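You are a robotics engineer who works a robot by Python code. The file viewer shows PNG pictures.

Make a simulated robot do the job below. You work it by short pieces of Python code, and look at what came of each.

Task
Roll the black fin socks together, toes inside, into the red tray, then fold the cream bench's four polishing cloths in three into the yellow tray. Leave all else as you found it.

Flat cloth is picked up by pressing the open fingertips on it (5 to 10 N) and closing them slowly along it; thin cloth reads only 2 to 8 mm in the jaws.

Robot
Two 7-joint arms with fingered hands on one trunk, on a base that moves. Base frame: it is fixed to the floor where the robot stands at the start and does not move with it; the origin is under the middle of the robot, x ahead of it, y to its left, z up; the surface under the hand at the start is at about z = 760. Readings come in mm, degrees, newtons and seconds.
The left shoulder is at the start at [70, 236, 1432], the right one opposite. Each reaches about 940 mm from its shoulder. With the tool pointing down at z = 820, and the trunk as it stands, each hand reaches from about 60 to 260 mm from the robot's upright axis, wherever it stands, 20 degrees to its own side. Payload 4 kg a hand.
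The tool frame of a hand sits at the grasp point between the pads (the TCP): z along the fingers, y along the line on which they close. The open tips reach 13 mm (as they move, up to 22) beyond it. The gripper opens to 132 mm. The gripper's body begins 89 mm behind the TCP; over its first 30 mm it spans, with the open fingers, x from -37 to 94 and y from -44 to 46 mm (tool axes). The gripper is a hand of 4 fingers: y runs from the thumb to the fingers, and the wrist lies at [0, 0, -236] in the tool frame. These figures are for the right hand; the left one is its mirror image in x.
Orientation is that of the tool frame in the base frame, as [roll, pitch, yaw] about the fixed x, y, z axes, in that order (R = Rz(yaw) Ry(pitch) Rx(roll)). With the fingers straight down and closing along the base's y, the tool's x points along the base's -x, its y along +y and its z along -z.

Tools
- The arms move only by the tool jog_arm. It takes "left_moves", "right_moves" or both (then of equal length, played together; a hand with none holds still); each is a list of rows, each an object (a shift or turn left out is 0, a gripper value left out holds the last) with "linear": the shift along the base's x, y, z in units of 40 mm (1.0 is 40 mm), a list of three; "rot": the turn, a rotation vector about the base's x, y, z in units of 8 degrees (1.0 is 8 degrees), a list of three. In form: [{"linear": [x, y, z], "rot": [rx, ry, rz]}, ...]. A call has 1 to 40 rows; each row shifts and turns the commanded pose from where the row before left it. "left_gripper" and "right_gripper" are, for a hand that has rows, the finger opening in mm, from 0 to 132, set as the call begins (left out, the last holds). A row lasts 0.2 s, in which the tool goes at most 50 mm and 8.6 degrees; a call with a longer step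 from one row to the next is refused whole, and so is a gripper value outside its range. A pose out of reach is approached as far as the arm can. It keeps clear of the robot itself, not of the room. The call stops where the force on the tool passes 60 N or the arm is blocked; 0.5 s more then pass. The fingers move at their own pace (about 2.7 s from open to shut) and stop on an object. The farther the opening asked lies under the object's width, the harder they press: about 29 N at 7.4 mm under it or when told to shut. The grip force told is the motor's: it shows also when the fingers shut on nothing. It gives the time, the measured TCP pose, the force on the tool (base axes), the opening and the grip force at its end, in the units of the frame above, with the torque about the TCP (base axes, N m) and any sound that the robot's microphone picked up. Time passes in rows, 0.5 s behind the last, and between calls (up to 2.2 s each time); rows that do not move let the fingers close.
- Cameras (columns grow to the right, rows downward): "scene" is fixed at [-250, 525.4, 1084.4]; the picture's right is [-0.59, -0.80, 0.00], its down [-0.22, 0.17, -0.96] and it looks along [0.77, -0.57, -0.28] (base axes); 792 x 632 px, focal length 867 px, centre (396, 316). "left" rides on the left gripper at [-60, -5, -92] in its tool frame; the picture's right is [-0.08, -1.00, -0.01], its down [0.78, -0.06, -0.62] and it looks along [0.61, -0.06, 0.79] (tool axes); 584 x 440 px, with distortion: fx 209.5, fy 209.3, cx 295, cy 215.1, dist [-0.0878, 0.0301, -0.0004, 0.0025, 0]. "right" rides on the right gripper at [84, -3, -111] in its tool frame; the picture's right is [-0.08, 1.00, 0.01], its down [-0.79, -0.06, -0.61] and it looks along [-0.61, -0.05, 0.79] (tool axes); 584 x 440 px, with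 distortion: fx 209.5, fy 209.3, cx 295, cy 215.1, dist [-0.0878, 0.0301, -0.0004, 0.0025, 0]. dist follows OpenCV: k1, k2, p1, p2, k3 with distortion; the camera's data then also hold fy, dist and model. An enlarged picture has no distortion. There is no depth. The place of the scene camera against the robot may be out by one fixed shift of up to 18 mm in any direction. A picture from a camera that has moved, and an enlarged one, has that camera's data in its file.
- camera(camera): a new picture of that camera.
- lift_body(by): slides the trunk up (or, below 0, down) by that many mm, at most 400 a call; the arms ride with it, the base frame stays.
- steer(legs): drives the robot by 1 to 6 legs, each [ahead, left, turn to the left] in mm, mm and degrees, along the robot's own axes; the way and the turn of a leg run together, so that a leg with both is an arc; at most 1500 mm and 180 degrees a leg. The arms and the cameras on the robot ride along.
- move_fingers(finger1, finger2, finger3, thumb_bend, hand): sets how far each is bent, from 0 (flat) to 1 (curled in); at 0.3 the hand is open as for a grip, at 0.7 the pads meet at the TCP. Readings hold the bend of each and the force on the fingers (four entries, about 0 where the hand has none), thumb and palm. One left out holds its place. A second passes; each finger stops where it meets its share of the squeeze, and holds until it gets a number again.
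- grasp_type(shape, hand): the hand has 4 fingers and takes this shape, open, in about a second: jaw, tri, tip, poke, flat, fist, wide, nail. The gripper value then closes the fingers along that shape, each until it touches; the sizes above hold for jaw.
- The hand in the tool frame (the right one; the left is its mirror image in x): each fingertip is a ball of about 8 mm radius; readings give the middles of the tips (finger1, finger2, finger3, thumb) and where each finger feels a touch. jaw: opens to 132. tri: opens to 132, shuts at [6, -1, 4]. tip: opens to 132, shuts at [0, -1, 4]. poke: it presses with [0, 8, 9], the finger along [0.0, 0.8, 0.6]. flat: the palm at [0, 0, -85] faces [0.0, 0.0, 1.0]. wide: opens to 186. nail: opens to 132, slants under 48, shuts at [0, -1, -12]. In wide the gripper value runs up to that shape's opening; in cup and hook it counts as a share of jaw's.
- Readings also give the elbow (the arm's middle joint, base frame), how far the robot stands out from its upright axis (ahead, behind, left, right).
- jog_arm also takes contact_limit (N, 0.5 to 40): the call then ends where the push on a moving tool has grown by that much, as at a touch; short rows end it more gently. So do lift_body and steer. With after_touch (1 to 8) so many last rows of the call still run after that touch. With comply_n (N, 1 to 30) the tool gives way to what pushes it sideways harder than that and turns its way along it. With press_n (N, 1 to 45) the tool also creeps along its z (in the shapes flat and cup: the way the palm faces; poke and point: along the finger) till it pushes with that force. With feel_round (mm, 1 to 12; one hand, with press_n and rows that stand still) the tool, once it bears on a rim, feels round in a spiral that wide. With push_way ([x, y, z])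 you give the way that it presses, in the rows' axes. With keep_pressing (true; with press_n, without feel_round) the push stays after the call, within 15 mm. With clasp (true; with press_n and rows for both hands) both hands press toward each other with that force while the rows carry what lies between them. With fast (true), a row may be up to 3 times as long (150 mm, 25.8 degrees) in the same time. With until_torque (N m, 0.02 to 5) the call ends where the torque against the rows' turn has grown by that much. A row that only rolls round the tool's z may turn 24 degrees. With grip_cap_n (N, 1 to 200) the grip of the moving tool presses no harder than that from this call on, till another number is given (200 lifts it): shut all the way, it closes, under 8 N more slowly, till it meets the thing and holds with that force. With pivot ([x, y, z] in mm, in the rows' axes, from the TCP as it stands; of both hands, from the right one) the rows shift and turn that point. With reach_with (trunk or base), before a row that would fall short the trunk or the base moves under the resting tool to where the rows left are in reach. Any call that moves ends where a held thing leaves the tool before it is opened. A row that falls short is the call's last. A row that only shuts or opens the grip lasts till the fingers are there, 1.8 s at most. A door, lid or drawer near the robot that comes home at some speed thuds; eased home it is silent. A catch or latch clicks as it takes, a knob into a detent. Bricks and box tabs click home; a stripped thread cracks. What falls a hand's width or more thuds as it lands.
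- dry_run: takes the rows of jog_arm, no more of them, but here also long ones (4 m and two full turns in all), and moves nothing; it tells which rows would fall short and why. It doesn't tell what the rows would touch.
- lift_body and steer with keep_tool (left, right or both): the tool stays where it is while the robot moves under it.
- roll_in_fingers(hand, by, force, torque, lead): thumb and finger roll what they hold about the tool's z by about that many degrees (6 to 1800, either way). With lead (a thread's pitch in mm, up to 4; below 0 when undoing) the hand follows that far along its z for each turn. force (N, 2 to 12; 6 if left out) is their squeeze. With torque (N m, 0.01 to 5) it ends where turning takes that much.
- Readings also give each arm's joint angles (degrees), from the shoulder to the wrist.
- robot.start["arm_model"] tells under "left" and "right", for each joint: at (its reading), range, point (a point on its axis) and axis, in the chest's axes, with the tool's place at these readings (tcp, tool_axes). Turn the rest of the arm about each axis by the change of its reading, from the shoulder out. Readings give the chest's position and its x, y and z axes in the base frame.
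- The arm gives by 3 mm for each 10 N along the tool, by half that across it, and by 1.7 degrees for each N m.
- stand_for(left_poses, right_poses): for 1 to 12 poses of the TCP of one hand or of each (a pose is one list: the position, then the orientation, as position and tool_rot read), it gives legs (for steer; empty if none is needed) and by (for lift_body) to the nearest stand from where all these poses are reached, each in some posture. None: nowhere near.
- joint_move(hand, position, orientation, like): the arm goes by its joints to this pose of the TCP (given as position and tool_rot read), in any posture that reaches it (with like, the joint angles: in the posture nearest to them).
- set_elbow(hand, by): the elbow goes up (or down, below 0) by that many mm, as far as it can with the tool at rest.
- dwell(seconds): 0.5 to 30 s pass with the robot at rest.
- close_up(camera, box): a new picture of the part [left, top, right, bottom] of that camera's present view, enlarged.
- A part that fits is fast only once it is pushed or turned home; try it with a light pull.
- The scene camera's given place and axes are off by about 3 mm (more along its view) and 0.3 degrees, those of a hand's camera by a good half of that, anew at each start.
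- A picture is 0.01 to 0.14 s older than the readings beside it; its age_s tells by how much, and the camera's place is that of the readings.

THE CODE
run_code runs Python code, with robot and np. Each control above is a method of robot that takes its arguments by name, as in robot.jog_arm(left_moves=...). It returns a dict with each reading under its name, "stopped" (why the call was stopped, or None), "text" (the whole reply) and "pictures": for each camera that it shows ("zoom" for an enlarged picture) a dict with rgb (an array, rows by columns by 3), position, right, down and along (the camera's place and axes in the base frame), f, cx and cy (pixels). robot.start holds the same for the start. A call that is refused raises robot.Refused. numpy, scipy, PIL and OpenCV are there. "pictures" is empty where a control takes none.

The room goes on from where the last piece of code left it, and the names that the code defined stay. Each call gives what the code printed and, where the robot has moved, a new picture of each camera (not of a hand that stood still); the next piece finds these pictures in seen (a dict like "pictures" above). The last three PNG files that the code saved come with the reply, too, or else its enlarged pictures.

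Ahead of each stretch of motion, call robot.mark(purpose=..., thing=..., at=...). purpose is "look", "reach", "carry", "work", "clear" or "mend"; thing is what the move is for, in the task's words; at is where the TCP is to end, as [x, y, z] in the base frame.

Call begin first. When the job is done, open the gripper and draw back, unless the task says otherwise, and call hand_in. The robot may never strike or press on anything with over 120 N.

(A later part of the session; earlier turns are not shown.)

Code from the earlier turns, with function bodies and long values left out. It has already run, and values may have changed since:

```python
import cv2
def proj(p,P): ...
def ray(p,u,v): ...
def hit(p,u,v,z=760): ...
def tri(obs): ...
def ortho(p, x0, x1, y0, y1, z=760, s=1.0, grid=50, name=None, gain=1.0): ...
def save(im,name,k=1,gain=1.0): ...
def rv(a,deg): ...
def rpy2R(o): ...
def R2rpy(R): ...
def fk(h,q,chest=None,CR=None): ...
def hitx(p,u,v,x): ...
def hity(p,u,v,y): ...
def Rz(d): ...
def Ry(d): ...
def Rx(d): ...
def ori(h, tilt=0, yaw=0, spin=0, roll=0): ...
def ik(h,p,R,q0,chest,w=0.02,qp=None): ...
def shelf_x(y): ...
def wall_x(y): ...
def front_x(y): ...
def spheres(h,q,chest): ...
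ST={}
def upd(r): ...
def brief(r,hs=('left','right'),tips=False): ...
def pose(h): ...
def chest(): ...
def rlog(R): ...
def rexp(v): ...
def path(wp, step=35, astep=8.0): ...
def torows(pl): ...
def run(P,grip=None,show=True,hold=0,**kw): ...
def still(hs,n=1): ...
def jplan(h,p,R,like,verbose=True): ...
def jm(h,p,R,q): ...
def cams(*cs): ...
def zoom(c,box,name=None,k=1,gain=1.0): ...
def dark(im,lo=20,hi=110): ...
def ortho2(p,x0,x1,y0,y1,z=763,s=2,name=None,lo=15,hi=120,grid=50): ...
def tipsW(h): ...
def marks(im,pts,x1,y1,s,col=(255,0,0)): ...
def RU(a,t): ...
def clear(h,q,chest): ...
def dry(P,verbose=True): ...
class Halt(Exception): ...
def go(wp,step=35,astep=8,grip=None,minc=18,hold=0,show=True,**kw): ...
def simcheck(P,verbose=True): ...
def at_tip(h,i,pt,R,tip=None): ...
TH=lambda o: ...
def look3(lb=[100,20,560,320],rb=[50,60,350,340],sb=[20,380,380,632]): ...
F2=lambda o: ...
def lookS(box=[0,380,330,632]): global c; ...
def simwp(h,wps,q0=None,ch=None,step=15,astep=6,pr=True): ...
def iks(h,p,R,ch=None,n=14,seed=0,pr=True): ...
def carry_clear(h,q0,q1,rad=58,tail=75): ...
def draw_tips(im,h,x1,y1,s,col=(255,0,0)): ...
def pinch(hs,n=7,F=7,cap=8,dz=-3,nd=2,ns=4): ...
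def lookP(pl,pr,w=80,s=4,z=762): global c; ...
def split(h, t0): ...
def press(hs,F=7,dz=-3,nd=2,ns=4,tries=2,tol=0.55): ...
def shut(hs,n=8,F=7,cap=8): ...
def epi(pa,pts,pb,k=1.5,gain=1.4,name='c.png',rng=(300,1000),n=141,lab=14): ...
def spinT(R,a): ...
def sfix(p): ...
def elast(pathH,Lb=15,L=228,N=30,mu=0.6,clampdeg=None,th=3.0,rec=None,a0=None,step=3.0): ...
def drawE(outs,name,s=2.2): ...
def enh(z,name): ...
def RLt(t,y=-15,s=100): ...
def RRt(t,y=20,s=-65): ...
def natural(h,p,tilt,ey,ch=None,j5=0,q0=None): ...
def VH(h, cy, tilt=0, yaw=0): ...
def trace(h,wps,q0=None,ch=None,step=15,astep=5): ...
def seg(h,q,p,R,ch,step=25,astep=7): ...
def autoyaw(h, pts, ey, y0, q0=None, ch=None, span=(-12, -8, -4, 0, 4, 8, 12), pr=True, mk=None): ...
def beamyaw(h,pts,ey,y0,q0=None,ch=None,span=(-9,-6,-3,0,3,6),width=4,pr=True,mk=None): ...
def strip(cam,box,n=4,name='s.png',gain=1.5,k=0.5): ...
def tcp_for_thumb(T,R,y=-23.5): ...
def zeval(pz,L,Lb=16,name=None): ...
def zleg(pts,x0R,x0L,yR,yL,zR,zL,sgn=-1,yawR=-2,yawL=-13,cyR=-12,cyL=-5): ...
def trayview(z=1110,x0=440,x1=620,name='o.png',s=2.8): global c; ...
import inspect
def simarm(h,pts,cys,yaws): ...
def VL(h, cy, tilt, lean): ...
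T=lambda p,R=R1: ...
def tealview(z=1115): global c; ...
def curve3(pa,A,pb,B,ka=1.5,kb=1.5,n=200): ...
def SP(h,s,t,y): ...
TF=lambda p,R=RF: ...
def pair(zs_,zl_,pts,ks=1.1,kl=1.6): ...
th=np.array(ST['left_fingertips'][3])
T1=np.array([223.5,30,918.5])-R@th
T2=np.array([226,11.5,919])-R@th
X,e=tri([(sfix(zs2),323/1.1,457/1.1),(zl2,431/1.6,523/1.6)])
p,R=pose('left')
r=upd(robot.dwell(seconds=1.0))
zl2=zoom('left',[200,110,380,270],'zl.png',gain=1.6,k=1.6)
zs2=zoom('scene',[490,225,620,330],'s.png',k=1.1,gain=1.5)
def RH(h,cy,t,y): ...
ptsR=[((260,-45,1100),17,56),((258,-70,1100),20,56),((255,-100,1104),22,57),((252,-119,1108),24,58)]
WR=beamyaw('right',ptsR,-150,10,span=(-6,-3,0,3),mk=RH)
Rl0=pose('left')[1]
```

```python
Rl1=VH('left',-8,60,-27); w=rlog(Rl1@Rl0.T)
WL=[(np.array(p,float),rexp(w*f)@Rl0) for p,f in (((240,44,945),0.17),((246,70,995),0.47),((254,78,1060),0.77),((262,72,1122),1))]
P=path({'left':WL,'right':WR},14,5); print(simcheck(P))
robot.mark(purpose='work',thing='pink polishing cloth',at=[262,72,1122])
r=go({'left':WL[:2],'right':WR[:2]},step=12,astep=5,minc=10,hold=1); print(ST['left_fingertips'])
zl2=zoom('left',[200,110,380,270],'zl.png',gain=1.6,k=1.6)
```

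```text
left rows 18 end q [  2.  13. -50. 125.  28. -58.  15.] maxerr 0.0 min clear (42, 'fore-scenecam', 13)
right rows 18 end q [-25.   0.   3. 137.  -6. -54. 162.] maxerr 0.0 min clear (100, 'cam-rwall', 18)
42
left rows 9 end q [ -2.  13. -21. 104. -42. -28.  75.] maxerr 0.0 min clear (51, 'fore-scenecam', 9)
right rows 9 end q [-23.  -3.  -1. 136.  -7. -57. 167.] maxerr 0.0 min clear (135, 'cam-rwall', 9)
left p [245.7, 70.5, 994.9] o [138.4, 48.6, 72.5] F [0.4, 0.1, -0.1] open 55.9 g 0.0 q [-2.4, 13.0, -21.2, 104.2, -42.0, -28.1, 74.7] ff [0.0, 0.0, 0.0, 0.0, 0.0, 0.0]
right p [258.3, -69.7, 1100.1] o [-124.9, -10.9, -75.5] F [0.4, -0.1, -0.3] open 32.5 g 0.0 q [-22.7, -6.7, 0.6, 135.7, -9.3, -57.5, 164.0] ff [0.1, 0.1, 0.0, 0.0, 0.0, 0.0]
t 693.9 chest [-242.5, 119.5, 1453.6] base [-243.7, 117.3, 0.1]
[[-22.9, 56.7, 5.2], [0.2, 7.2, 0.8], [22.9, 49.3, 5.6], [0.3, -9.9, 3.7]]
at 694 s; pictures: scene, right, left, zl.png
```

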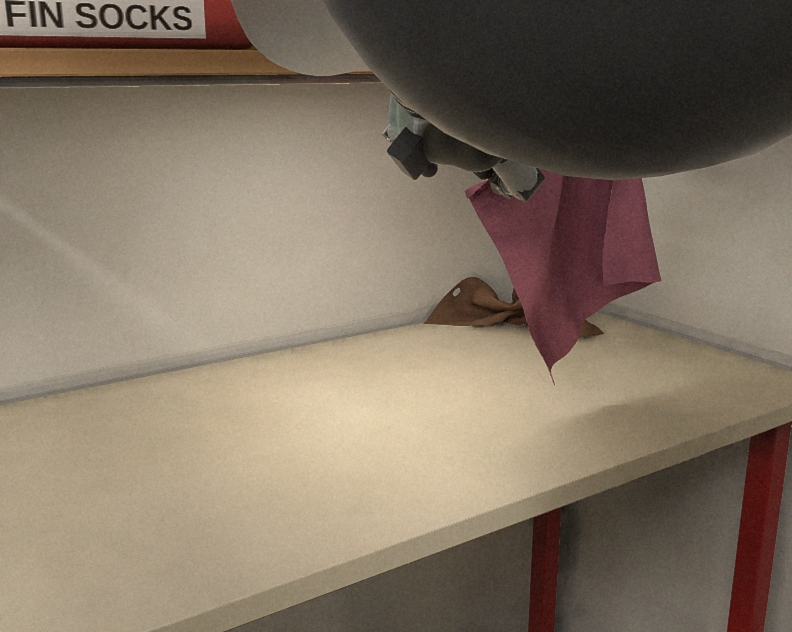

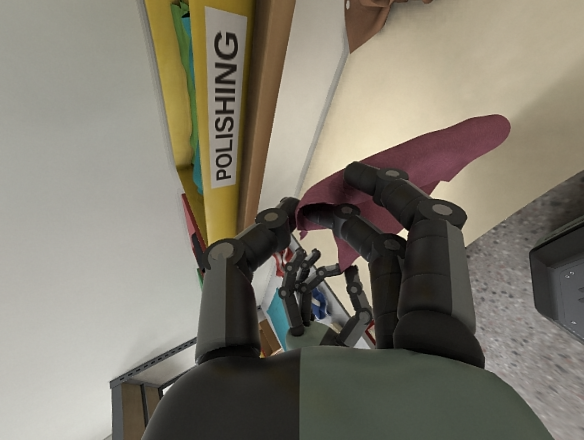

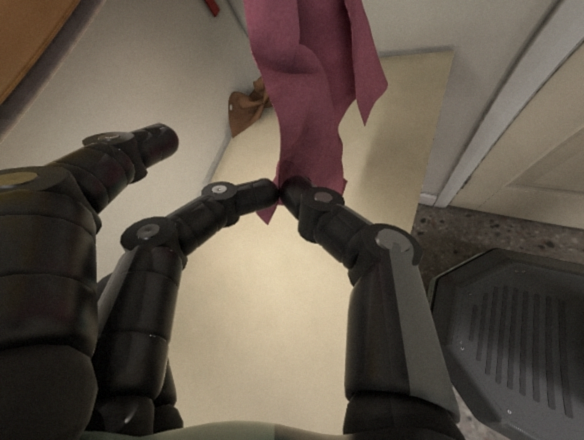

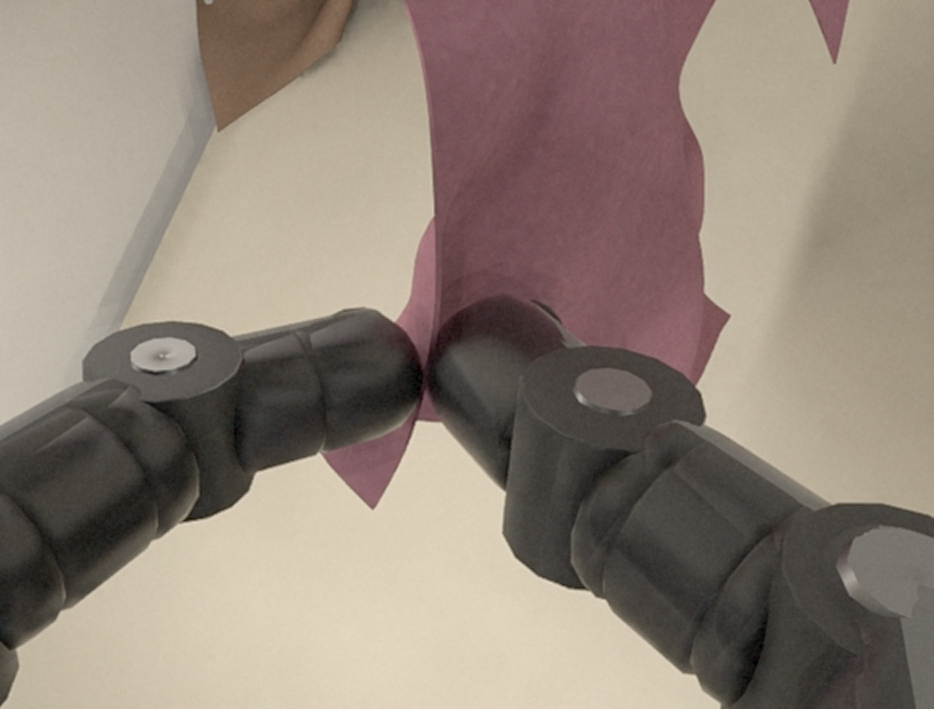

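```python
r=go({'left':WL[2:],'right':WR[2:]},step=14,astep=5,minc=10,hold=3); print(ST['left_fingertips'])
zl2=zoom('left',[160,0,420,270],'zl.png',gain=1.6,k=1.6)
zr2=zoom('right',[220,80,560,340],'zr.png',gain=1.6,k=1.6)
```

```text
left rows 10 end q [  2.  13. -50. 124.  28. -58.  16.] maxerr 0.0 min clear (42, 'fore-scenecam', 5)
right rows 10 end q [-25.  -3.   5. 137.  -9. -54. 160.] maxerr 0.0 min clear (100, 'cam-rwall', 10)
left p [263.1, 71.7, 1121.4] o [121.7, 16.3, 73.2] F [0.0, 0.3, -0.1] open 56.0 g 0.1 q [2.4, 12.3, -50.4, 124.4, 30.0, -57.9, 14.1] ff [0.0, 0.0, 0.0, 0.0, 0.1, 0.1]
right p [251.3, -119.5, 1108.4] o [-124.1, -19.4, -76.5] F [0.0, 0.0, -0.1] open 32.5 g 0.1 q [-24.9, -3.8, 4.8, 137.6, -8.8, -54.3, 159.3] ff [0.0, 0.1, 0.1, 0.0, 0.1, 0.0]
t 699.3 chest [-242.8, 119.1, 1453.2] base [-243.7, 117.3, 0.1]
[[-22.9, 56.7, 5.2], [0.2, 7.2, 0.8], [22.9, 49.3, 5.6], [0.3, -9.9, 3.7]]
at 700 s; pictures: scene, right, left, zl.png, zr.png
```

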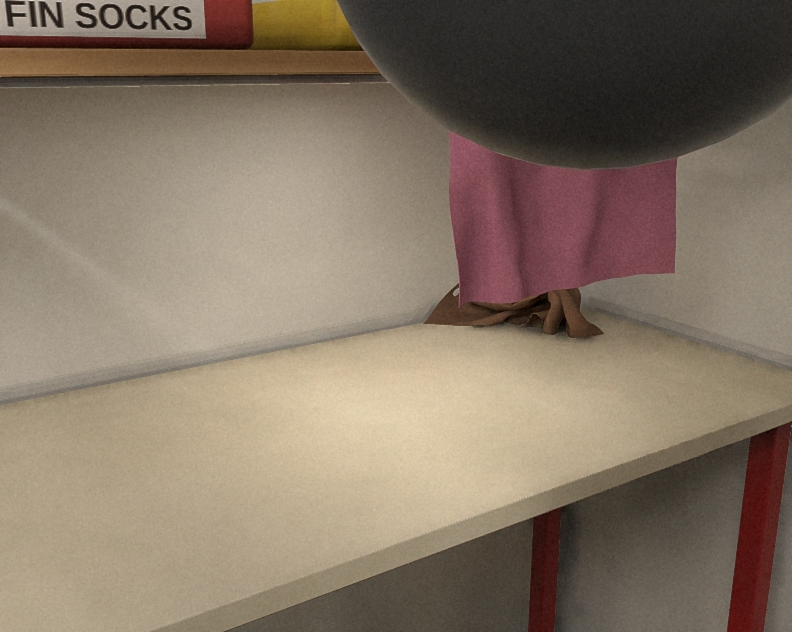

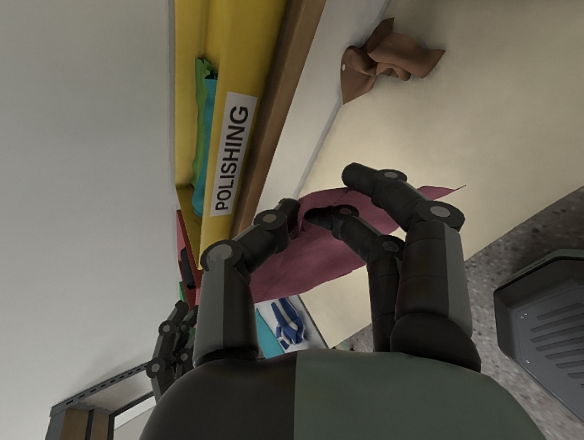

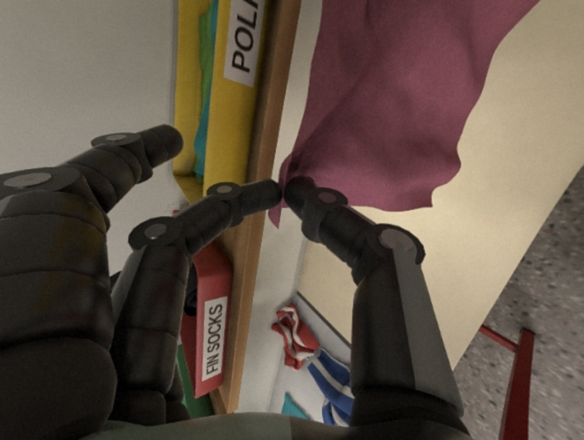

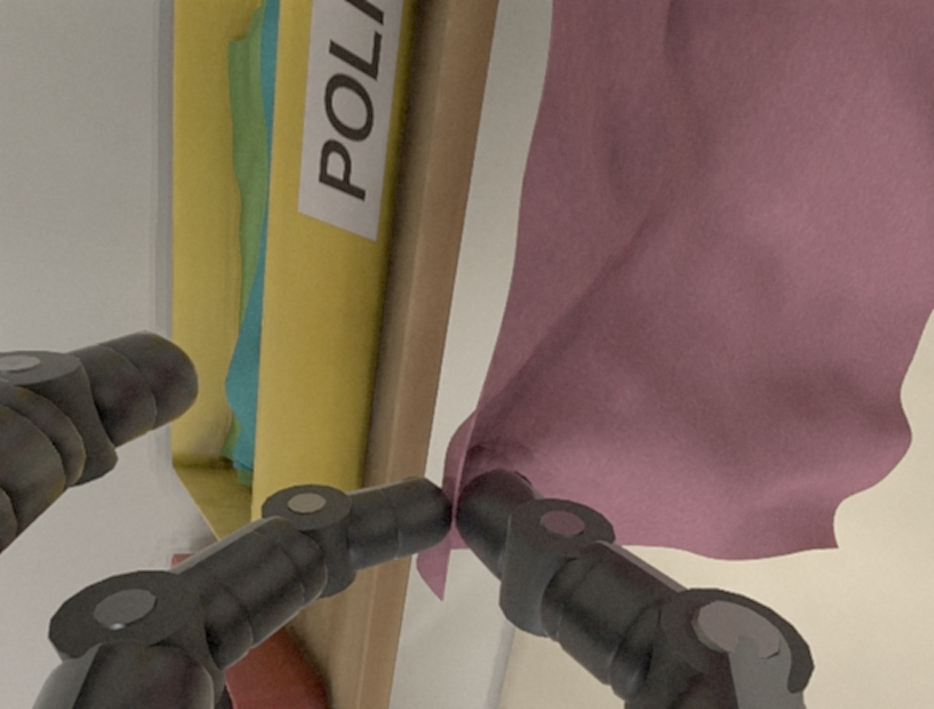

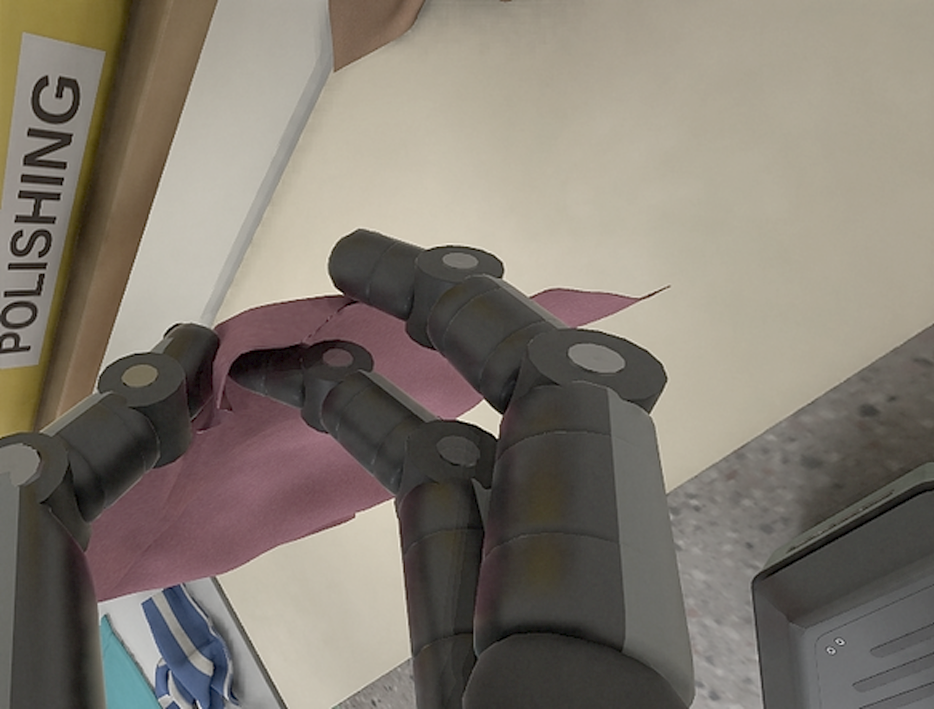

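```python
sc=sfix(seen['scene'])
BL,e1=tri([(sc,459,305),(zl2,837/1.6,547/1.6)]); BR,e2=tri([(sc,675,272),(zr2,668/1.6,287/1.6)])
print(BL.round(),np.round(e1,1),BR.round(),np.round(e2,1),np.linalg.norm(BL-BR).round())
print('hang L',(pose('left')[0]-BL).round(),'hang R',(pose('right')[0]-BR).round())
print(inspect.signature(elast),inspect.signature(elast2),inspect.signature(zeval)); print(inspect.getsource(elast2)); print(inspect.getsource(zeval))
```

```text
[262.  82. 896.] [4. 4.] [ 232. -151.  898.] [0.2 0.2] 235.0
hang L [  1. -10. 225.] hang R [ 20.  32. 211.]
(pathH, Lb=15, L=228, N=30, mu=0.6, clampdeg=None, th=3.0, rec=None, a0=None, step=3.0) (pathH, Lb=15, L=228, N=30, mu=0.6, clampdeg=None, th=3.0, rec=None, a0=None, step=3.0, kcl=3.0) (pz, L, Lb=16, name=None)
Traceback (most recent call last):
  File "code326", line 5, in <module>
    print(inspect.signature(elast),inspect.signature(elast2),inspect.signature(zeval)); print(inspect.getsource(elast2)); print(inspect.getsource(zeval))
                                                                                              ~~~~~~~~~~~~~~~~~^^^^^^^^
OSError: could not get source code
at 700 s; pictures: none, as the robot has not moved
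```

```python
def zsim(pz,L,Lb=15,clamp=-60,mu=0.7):
    o=elast(pz,Lb=Lb,L=L,clampdeg=clamp,mu=mu); P=o[-1]
    print('edge',round(P[-1,0]),'fold1',round(P[14:,0].max()),'fold2',round(P[3:17,0].min()),'hand',pz[-1],'top',round(P[3:,1].max()))
    return o
def showz(os_,name='m.png'):
    ims=[]
    for o in os_:
        im=np.full((560,380,3),255,np.uint8)
        for i,P in enumerate(o):
            cv2.polylines(im,[np.int32(np.c_[100+P[:,0]*2.1,550-P[:,1]*2.1])],False,(int(255*i/len(o)),0,255-int(255*i/len(o))),1)
        ims.append(im)
    save(np.hstack(ims),name)
g=[(-13,251),(-5,243),(4,229),(42,193),(64,153),(45,141),(-2,110),(-25,76),(10,77),(44,56),(56,34)]
og=zsim(g,236)
pL=[(-13,240),(-5,232),(4,218),(44,180),(69,137),(48,126),(2,97),(-18,64),(12,66),(44,48),(58,26)]
oL=zsim(pL,225)
pR=[(-13,226),(-5,218),(4,204),(44,166),(69,123),(50,112),(6,85),(-15,52),(10,54),(34,42),(46,24)]
oR=zsim(pR,211)
showz([og,oL,oR])
```

```text
edge -10 fold1 65 fold2 -2 hand (56, 34) top 17
edge -10 fold1 65 fold2 0 hand (58, 26) top 17
edge -10 fold1 66 fold2 -2 hand (46, 24) top 17
at 700 s; pictures: m.png
```

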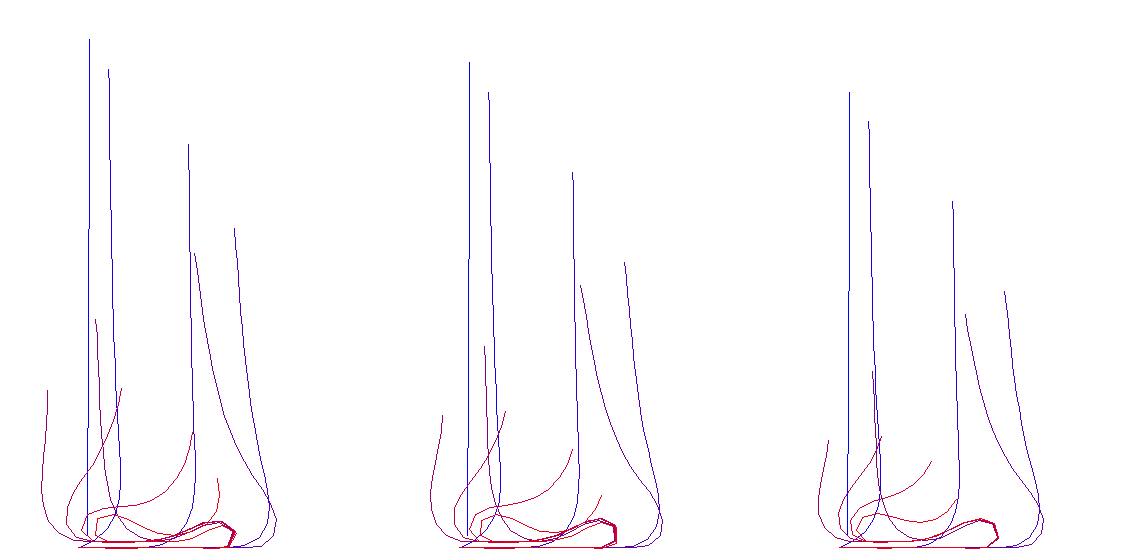

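```python
up=[((285,1198),66),((320,1285),74),((352,1352),79),((430,1368),79),((503,1352),73)]
WR=beamyaw('right',[((x,y,z),24,t) for ((x,z),t),y in zip(up,(-116,-113,-111,-110,-110))],-170,1,span=(-6,-3,0,3,6),mk=RH); yR=beamyaw.y
WL=beamyaw('left',[((x+8,y,z+10),-10,t) for ((x,z),t),y in zip(up,(76,79,81,82,82))],380,-27,span=(-6,-3,0,3,6,9)); yL=beamyaw.y
P=path({'left':WL,'right':WR},22,6); print(simcheck(P),dry(P))
```

```text
right [ 285. -116. 1198.] 66 1 [-16.  -3.   4. 142. -10. -59. 161.] 0.0 -98 -97 -98 (102, 'cam-rwall')
right [ 320. -113. 1285.] 74 1 [ -4.  -3.   4. 143.  -9. -64. 161.] 0.0 -98 -98 -98 (143, 'cam-rwall')
right [ 352. -111. 1352.] 79 1 [  7.  -3.   3. 140.  -7. -68. 159.] 0.0 -100 -98 -100 (145, 'cam-rwall')
right [ 430. -110. 1368.] 79 -2 [ 20.   9. -11. 126.  16. -67. 153.] 0.1 -165 -136 -165 (105, 'fore-rwall')
right [ 503. -110. 1352.] 73 -5 [ 31.  10. -15. 110.  20. -68. 152.] 0.0 -170 -168 -168 (102, 'fore-rwall')
left [ 293.   76. 1208.] 66 -30 [  4.   8. -37. 129.   5. -63.  26.] 0.0 383 403 383 (103, 'fore-scenecam')
left [ 328.   79. 1295.] 74 -30 [ 10.   1. -28. 129.  -9. -64.  33.] 0.0 344 375 344 (157, 'fore-scenecam')
left [ 360.   81. 1362.] 79 -24 [ 26.   8. -41. 127.  17. -67.  23.] 0.0 356 381 381 (209, 'fore-scenecam')
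left [ 438.   82. 1378.] 79 -18 [ 37.   6. -42. 113.  19. -65.  21.] 0.0 370 378 370 (215, 'palm-tray')
left [ 511.   82. 1362.] 73 -15 [ 43.  -1. -35.  97.  10. -64.  21.] 0.0 333 356 333 (155, 'palm-wall')
left rows 22 end q [ 43.  -0. -35.  97.  10. -64.  21.] maxerr 0.0 min clear (79, 'fore-scenecam', 1)
right rows 22 end q [ 31.  10. -15. 110.  20. -68. 152.] maxerr 0.1 min clear (100, 'cam-rwall', 1)
79 True
at 703 s; pictures: scene
```

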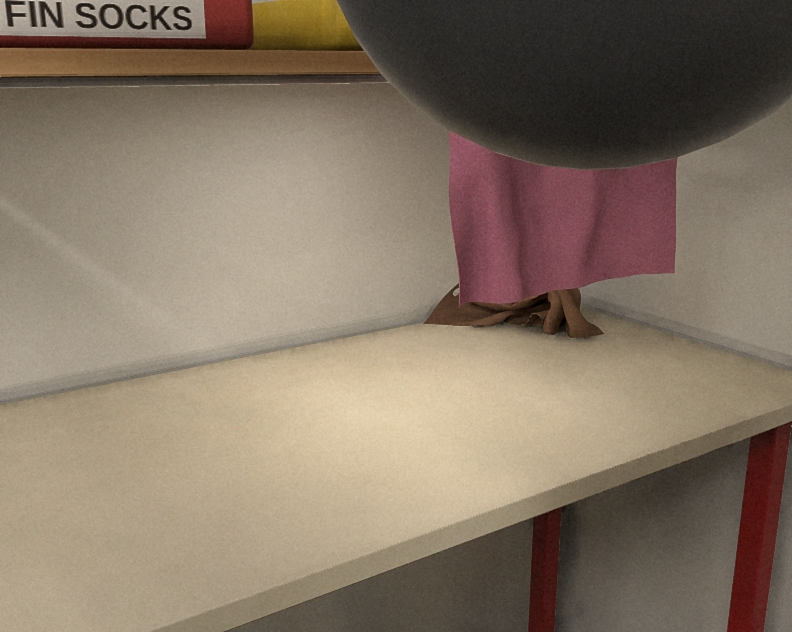

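```python
for W in (WR,WL):
    W[0][0][0]+=7; W[1][0][0]+=8
robot.mark(purpose='carry',thing='pink polishing cloth',at=[503,-110,1352])
r=go({'left':WL,'right':WR},step=[20,20,18,16,13],astep=6,hold=0)
r=upd(robot.move_fingers(hand='left',finger1=0.6,finger3=0.6)); r=upd(robot.move_fingers(hand='right',finger1=0.64,finger3=0.66))
print(ST['left_fingertips'],ST['right_fingertips'])
c=cams('left','right')
save(np.hstack([c['left']['rgb'],c['right']['rgb']]),'h.png',k=1.5,gain=1.8)
```

```text
left rows 25 end q [ 43.  -0. -35.  97.  10. -64.  21.] maxerr 0.0 min clear (79, 'fore-scenecam', 1)
right rows 25 end q [ 31.  10. -15. 110.  20. -68. 151.] maxerr 0.0 min clear (100, 'cam-rwall', 1)
left p [511.2, 80.9, 1362.1] o [106.9, 4.9, 76.0] F [-0.5, 0.3, 0.4] open 56.0 g 0.0 q [42.1, -0.4, -34.5, 98.2, 9.9, -64.5, 20.7] ff [0.1, 0.0, 0.0, 0.1, 0.0, 0.1]
right p [503.8, -109.7, 1350.8] o [-109.2, -27.3, -85.8] F [0.1, 0.1, -0.1] open 32.5 g 0.1 q [30.7, 5.4, -12.9, 110.8, 24.9, -67.4, 142.8] ff [0.0, 0.2, 0.0, 0.0, 0.0, 0.1]
t 710.4 chest [-239.3, 118.6, 1453.9] base [-243.7, 117.3, 0.1]
[[-23.5, 25.4, 5.5], [0.2, 7.2, 0.8], [22.8, 24.2, 4.3], [0.3, -9.9, 3.7]] [[22.7, 18.0, 4.9], [0.1, 5.9, 3.2], [-23.0, 15.0, 4.8], [-0.3, -9.7, 2.8]]
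at 714 s; pictures: scene, right, left, h.png
```

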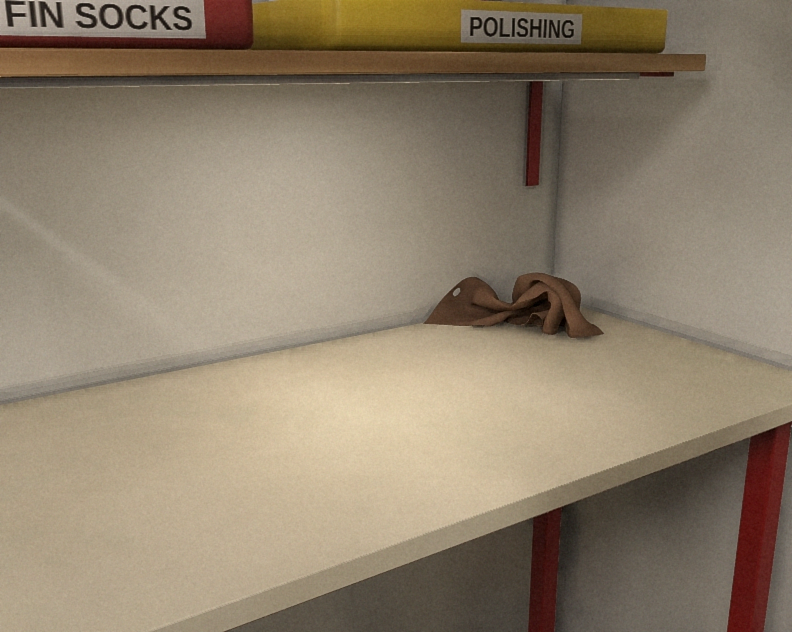

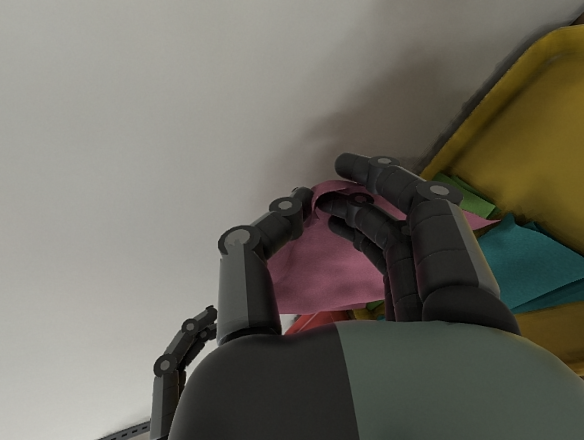

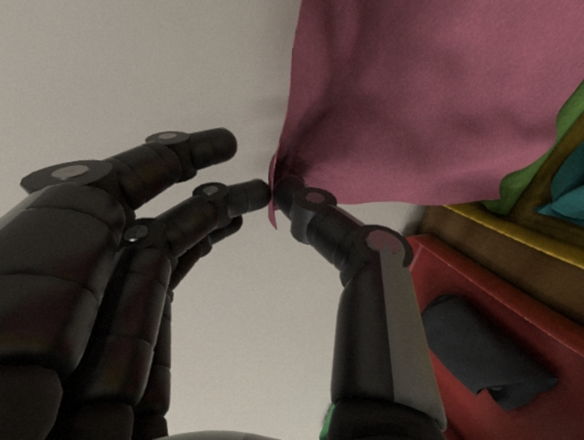

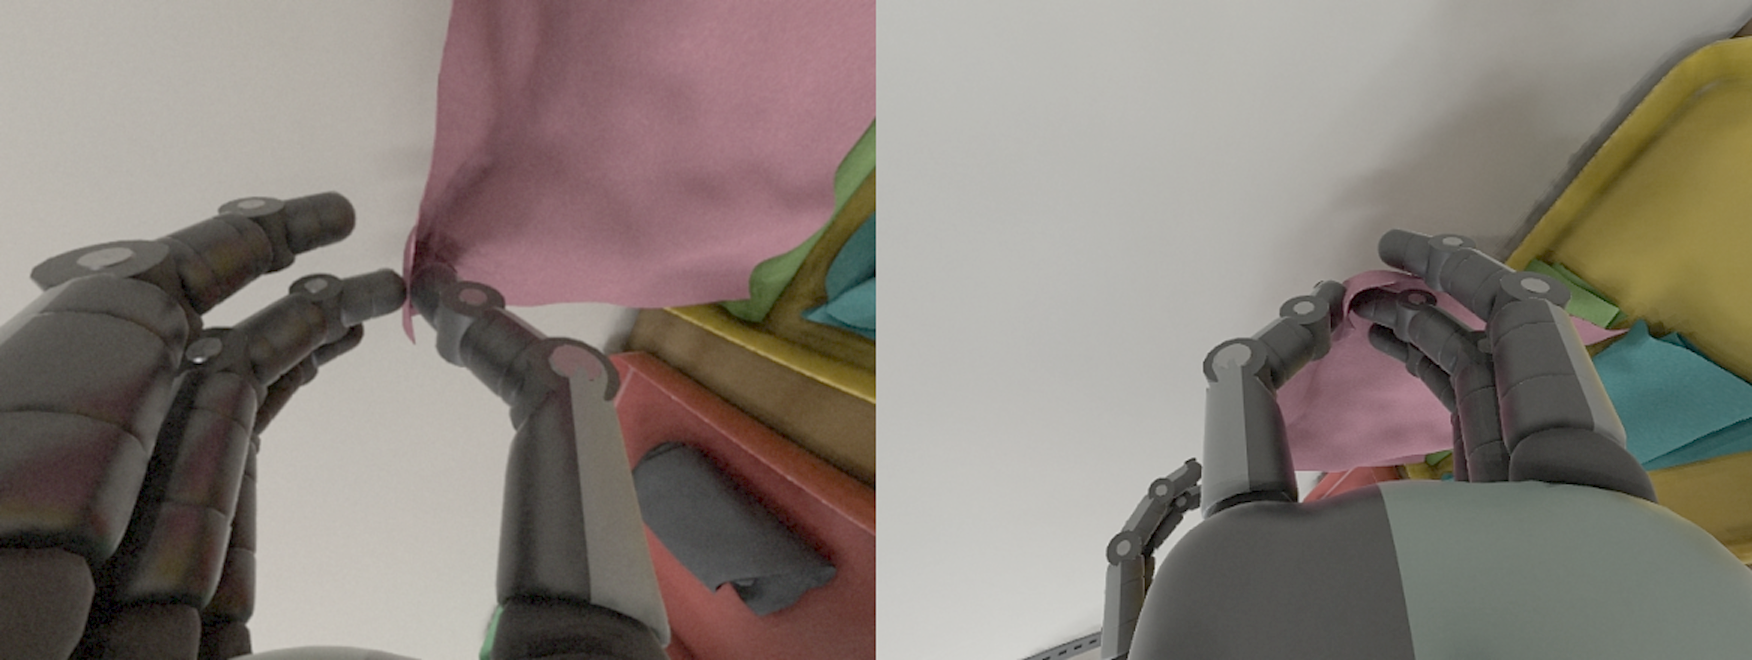

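```python
c=cams('left','right')
save(np.hstack([ortho(c['left'],440,620,-60,140,z=1138,s=3.5,gain=1.9,grid=20),ortho(c['right'],440,620,-200,0,z=1139,s=3.5,gain=1.9,grid=20)]),'o.png')
print(c['left']['position'],c['right']['position'])
```

```text
[ 410.3   45.  1386.3] [ 401.1 -168.3 1430.4]
at 717 s; pictures: o.png
```

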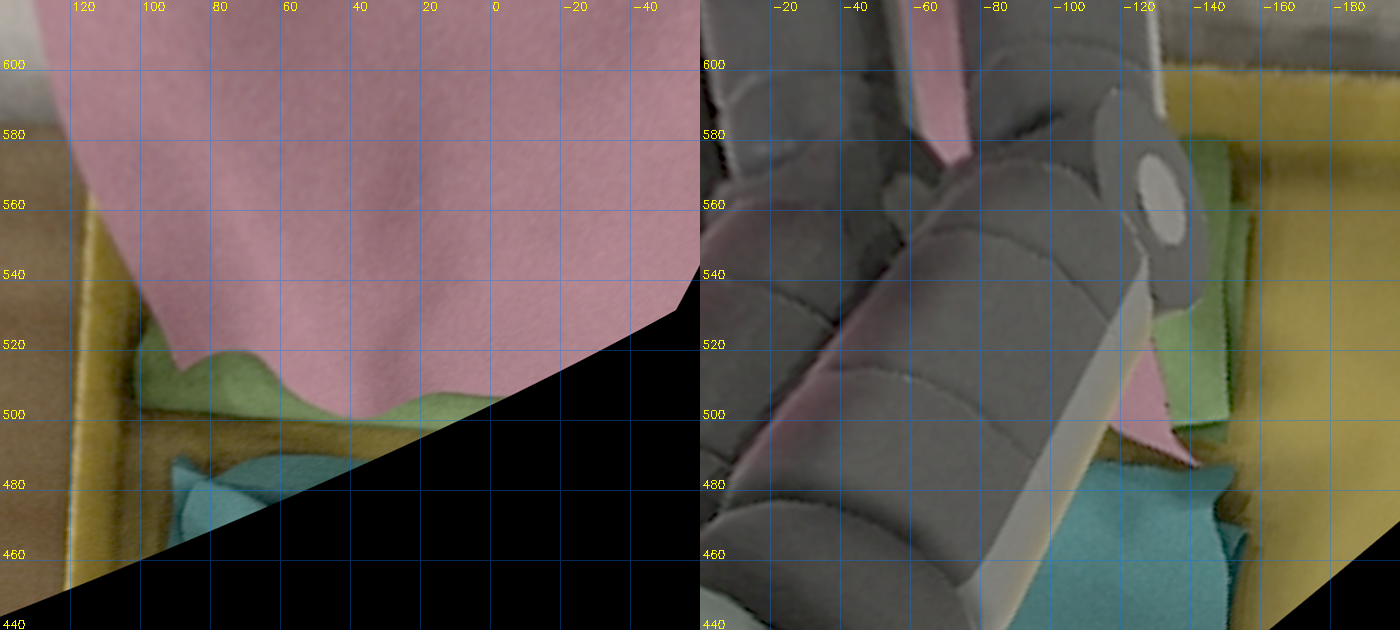

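```python
z0=1110
SL=[(513,232,71),(519,218,70),(558,180,66),(581,137,61),(562,126,59),(516,97,55),(496,64,50),(526,66,48),(558,48,44),(570,27,41)]
SR=[(512,218,71),(518,204,70),(554,166,66),(578,123,61),(560,112,59),(516,85,55),(495,52,50),(520,54,48),(544,42,44),(557,26,41)]
def legs(i0,i1,SL,SR,yl,yr,cyL=-10,cyR=24,mkR=RH,z0=1110):
    global yL,yR
    WR=beamyaw('right',[((x,yr,z0+h),cyR,t) for x,h,t in SR[i0:i1]],-170,yR,span=(-3,0,3),mk=mkR,pr=False); a=beamyaw.y; print('R',beamyaw.q.round(),a)
    WL=beamyaw('left',[((x,yl,z0+h),cyL,t) for x,h,t in SL[i0:i1]],360,yL,span=(-3,0,3),pr=False); b=beamyaw.y; print('L',beamyaw.q.round(),b)
    legs.y=(b,a); return {'left':WL,'right':WR}
W=legs(0,4,SL,SR,83,-109)
for h in W: print(h,[np.round([p+R@np.array(f) for f in ST[h+'_fingertips']])[:,0].max() for p,R in W[h]])
robot.mark(purpose='work',thing='pink polishing cloth',at=[578,-109,1233])
r=go(W,step=[9,9,12,12],astep=5,hold=1); yL,yR=legs.y
def tv(z=1113,x0=440,x1=620):
    global c
    c=cams('left','right')
    save(np.hstack([ortho(c['left'],x0,x1,-60,140,z=z,s=3.2,gain=1.9,grid=20),ortho(c['right'],x0,x1,-200,0,z=z,s=3.2,gain=1.9,grid=20)]),'o.png')
    save(np.hstack([c['left']['rgb'],c['right']['rgb']]),'h.png',k=1.5,gain=1.8)
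tv()
```

```text
R [ 37.   4. -17.  85.  26. -62. 144.] -11
L [ 46.  -5. -32.  74.   5. -59.  21.] -12
left [np.float64(529.0), np.float64(536.0), np.float64(576.0), np.float64(601.0)]
right [np.float64(518.0), np.float64(524.0), np.float64(561.0), np.float64(585.0)]
left rows 15 end q [ 46.  -5. -32.  74.   5. -59.  21.] maxerr 0.0 min clear (77, 'palm-wall', 15)
right rows 15 end q [ 37.   4. -17.  85.  26. -62. 145.] maxerr 0.0 min clear (71, 'palm-wall', 15)
left p [581.2, 83.4, 1246.8] o [119.0, 1.4, 79.2] F [0.0, 0.5, 0.0] open 26.7 g 0.1 q [46.0, -5.0, -32.1, 74.3, 6.0, -59.0, 20.6] ff [0.0, 0.1, 0.0, 0.1, 0.1, 0.1]
right p [577.4, -108.7, 1233.3] o [-124.1, -30.2, -82.1] F [0.0, 0.4, 0.1] open 21.3 g 0.0 q [37.1, 3.8, -16.9, 85.6, 27.2, -61.9, 143.2] ff [0.0, 0.0, 0.1, 0.0, 0.1, 0.1]
t 721.1 chest [-238.8, 118.6, 1453.5] base [-243.7, 117.3, 0.1]
at 722 s; pictures: scene, right, left, o.png, h.png
```

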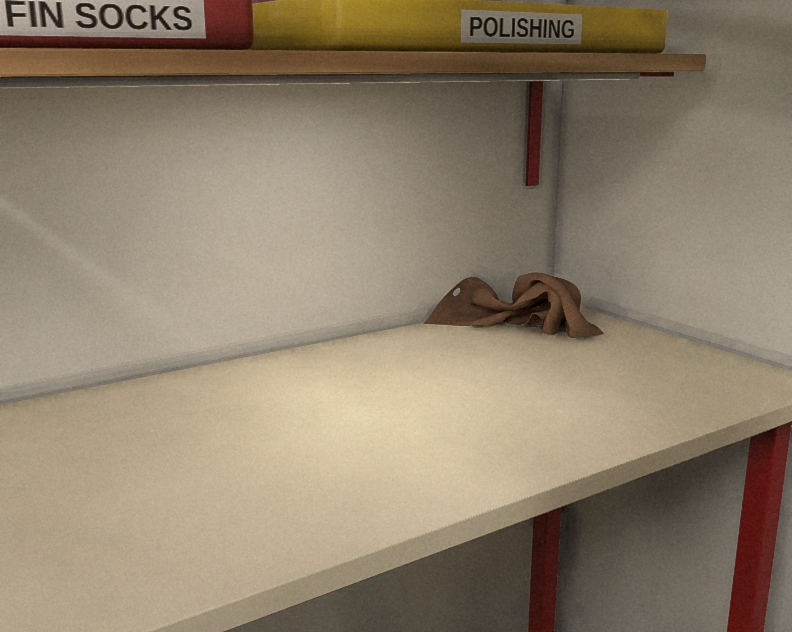

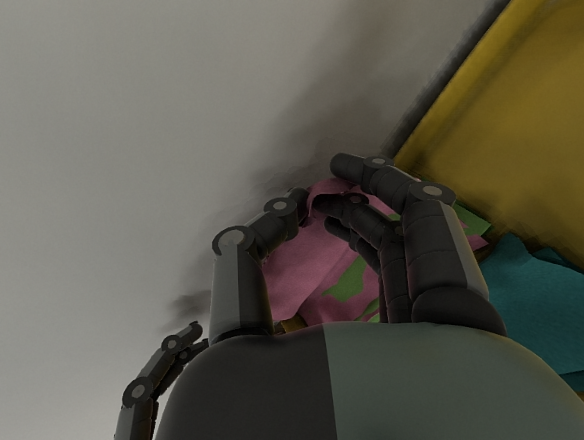

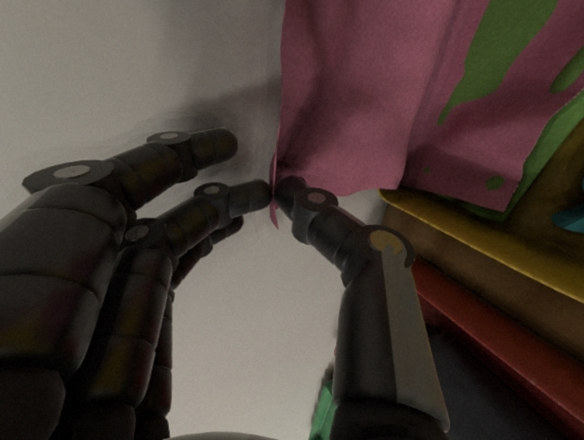

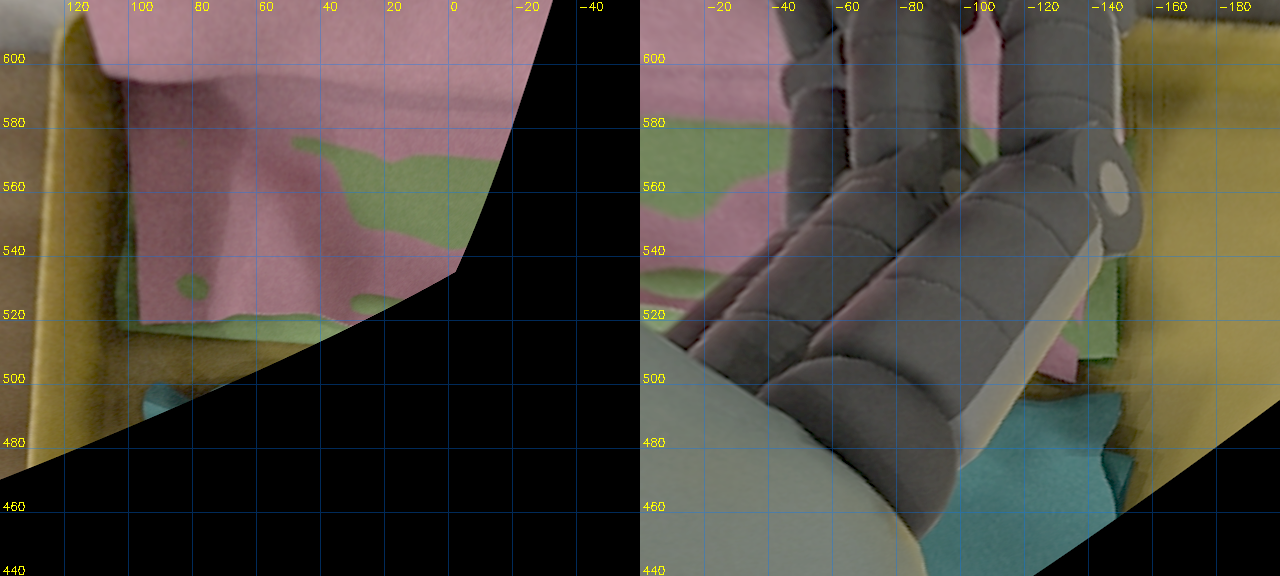

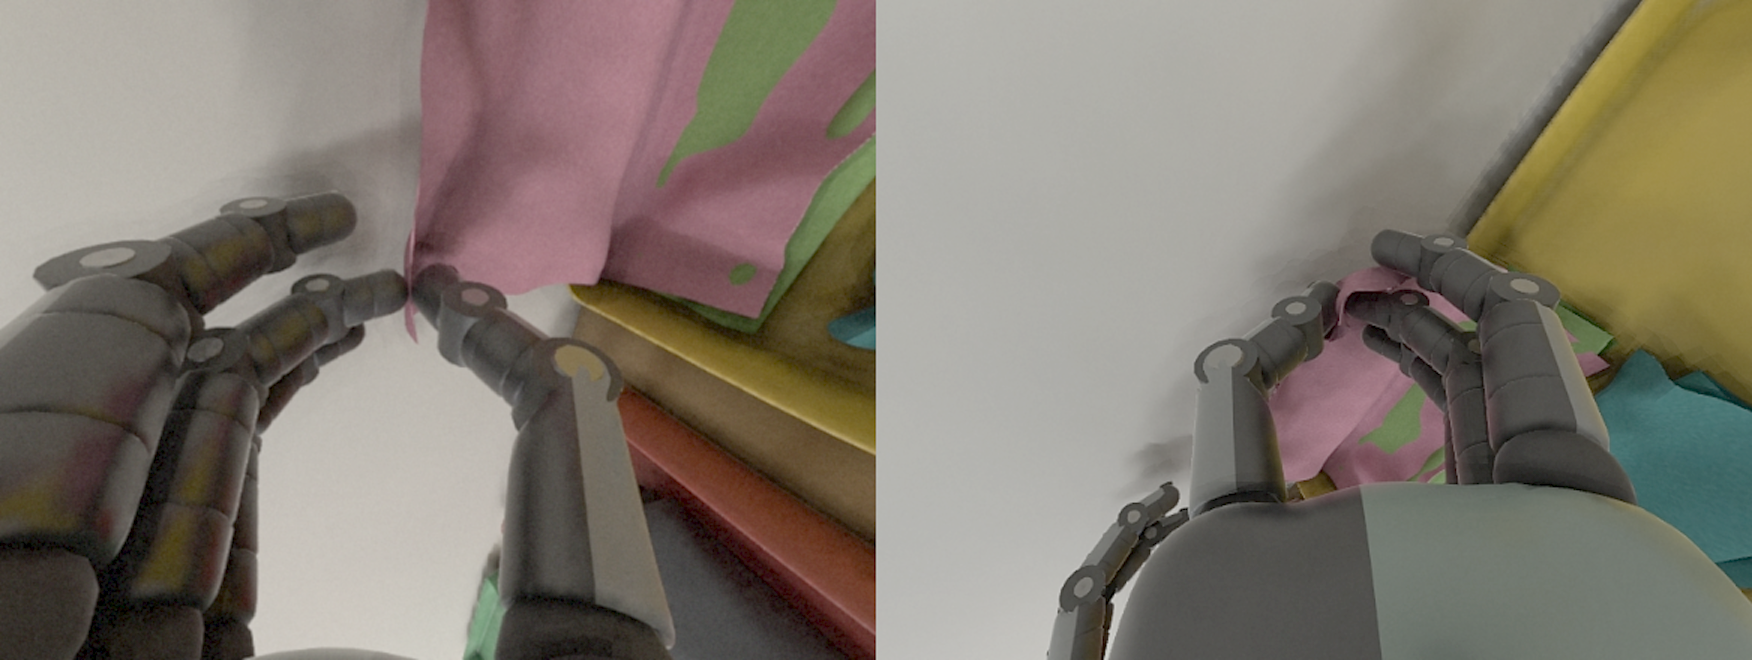

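```python
SL[6]=(499,64,50); SR[6]=(497,52,50)
W=legs(4,7,SL,SR,83,-109)
robot.mark(purpose='work',thing='pink polishing cloth',at=[497,-109,1162])
r=go(W,step=12,astep=5,hold=1); yL,yR=legs.y
tv()
```

```text
R [ 29.  10. -25.  95.  37. -75. 142.] -14
L [ 36.  -3. -35.  86.   7. -71.  21.] -12
left rows 11 end q [ 36.  -3. -35.  86.   7. -71.  21.] maxerr 0.0 min clear (57, 'palm-tray', 11)
right rows 11 end q [ 29.  10. -25.  95.  37. -75. 142.] maxerr 0.0 min clear (45, 'palm-tray', 11)
left p [498.8, 83.7, 1174.0] o [129.8, 1.4, 79.0] F [0.1, 0.0, 0.1] open 26.7 g 0.1 q [36.0, -2.8, -34.7, 86.4, 7.0, -71.2, 20.4] ff [0.1, 0.0, 0.1, 0.1, 0.1, 0.1]
right p [497.1, -109.1, 1161.6] o [-136.7, -28.2, -77.5] F [-0.1, -0.1, 0.3] open 21.4 g 0.0 q [29.6, 10.2, -25.3, 95.3, 38.5, -74.8, 141.1] ff [0.1, 0.0, 0.0, 0.1, 0.0, 0.1]
t 724.8 chest [-239.4, 118.5, 1453.0] base [-243.7, 117.3, 0.1]
at 725 s; pictures: scene, right, left, o.png, h.png
```

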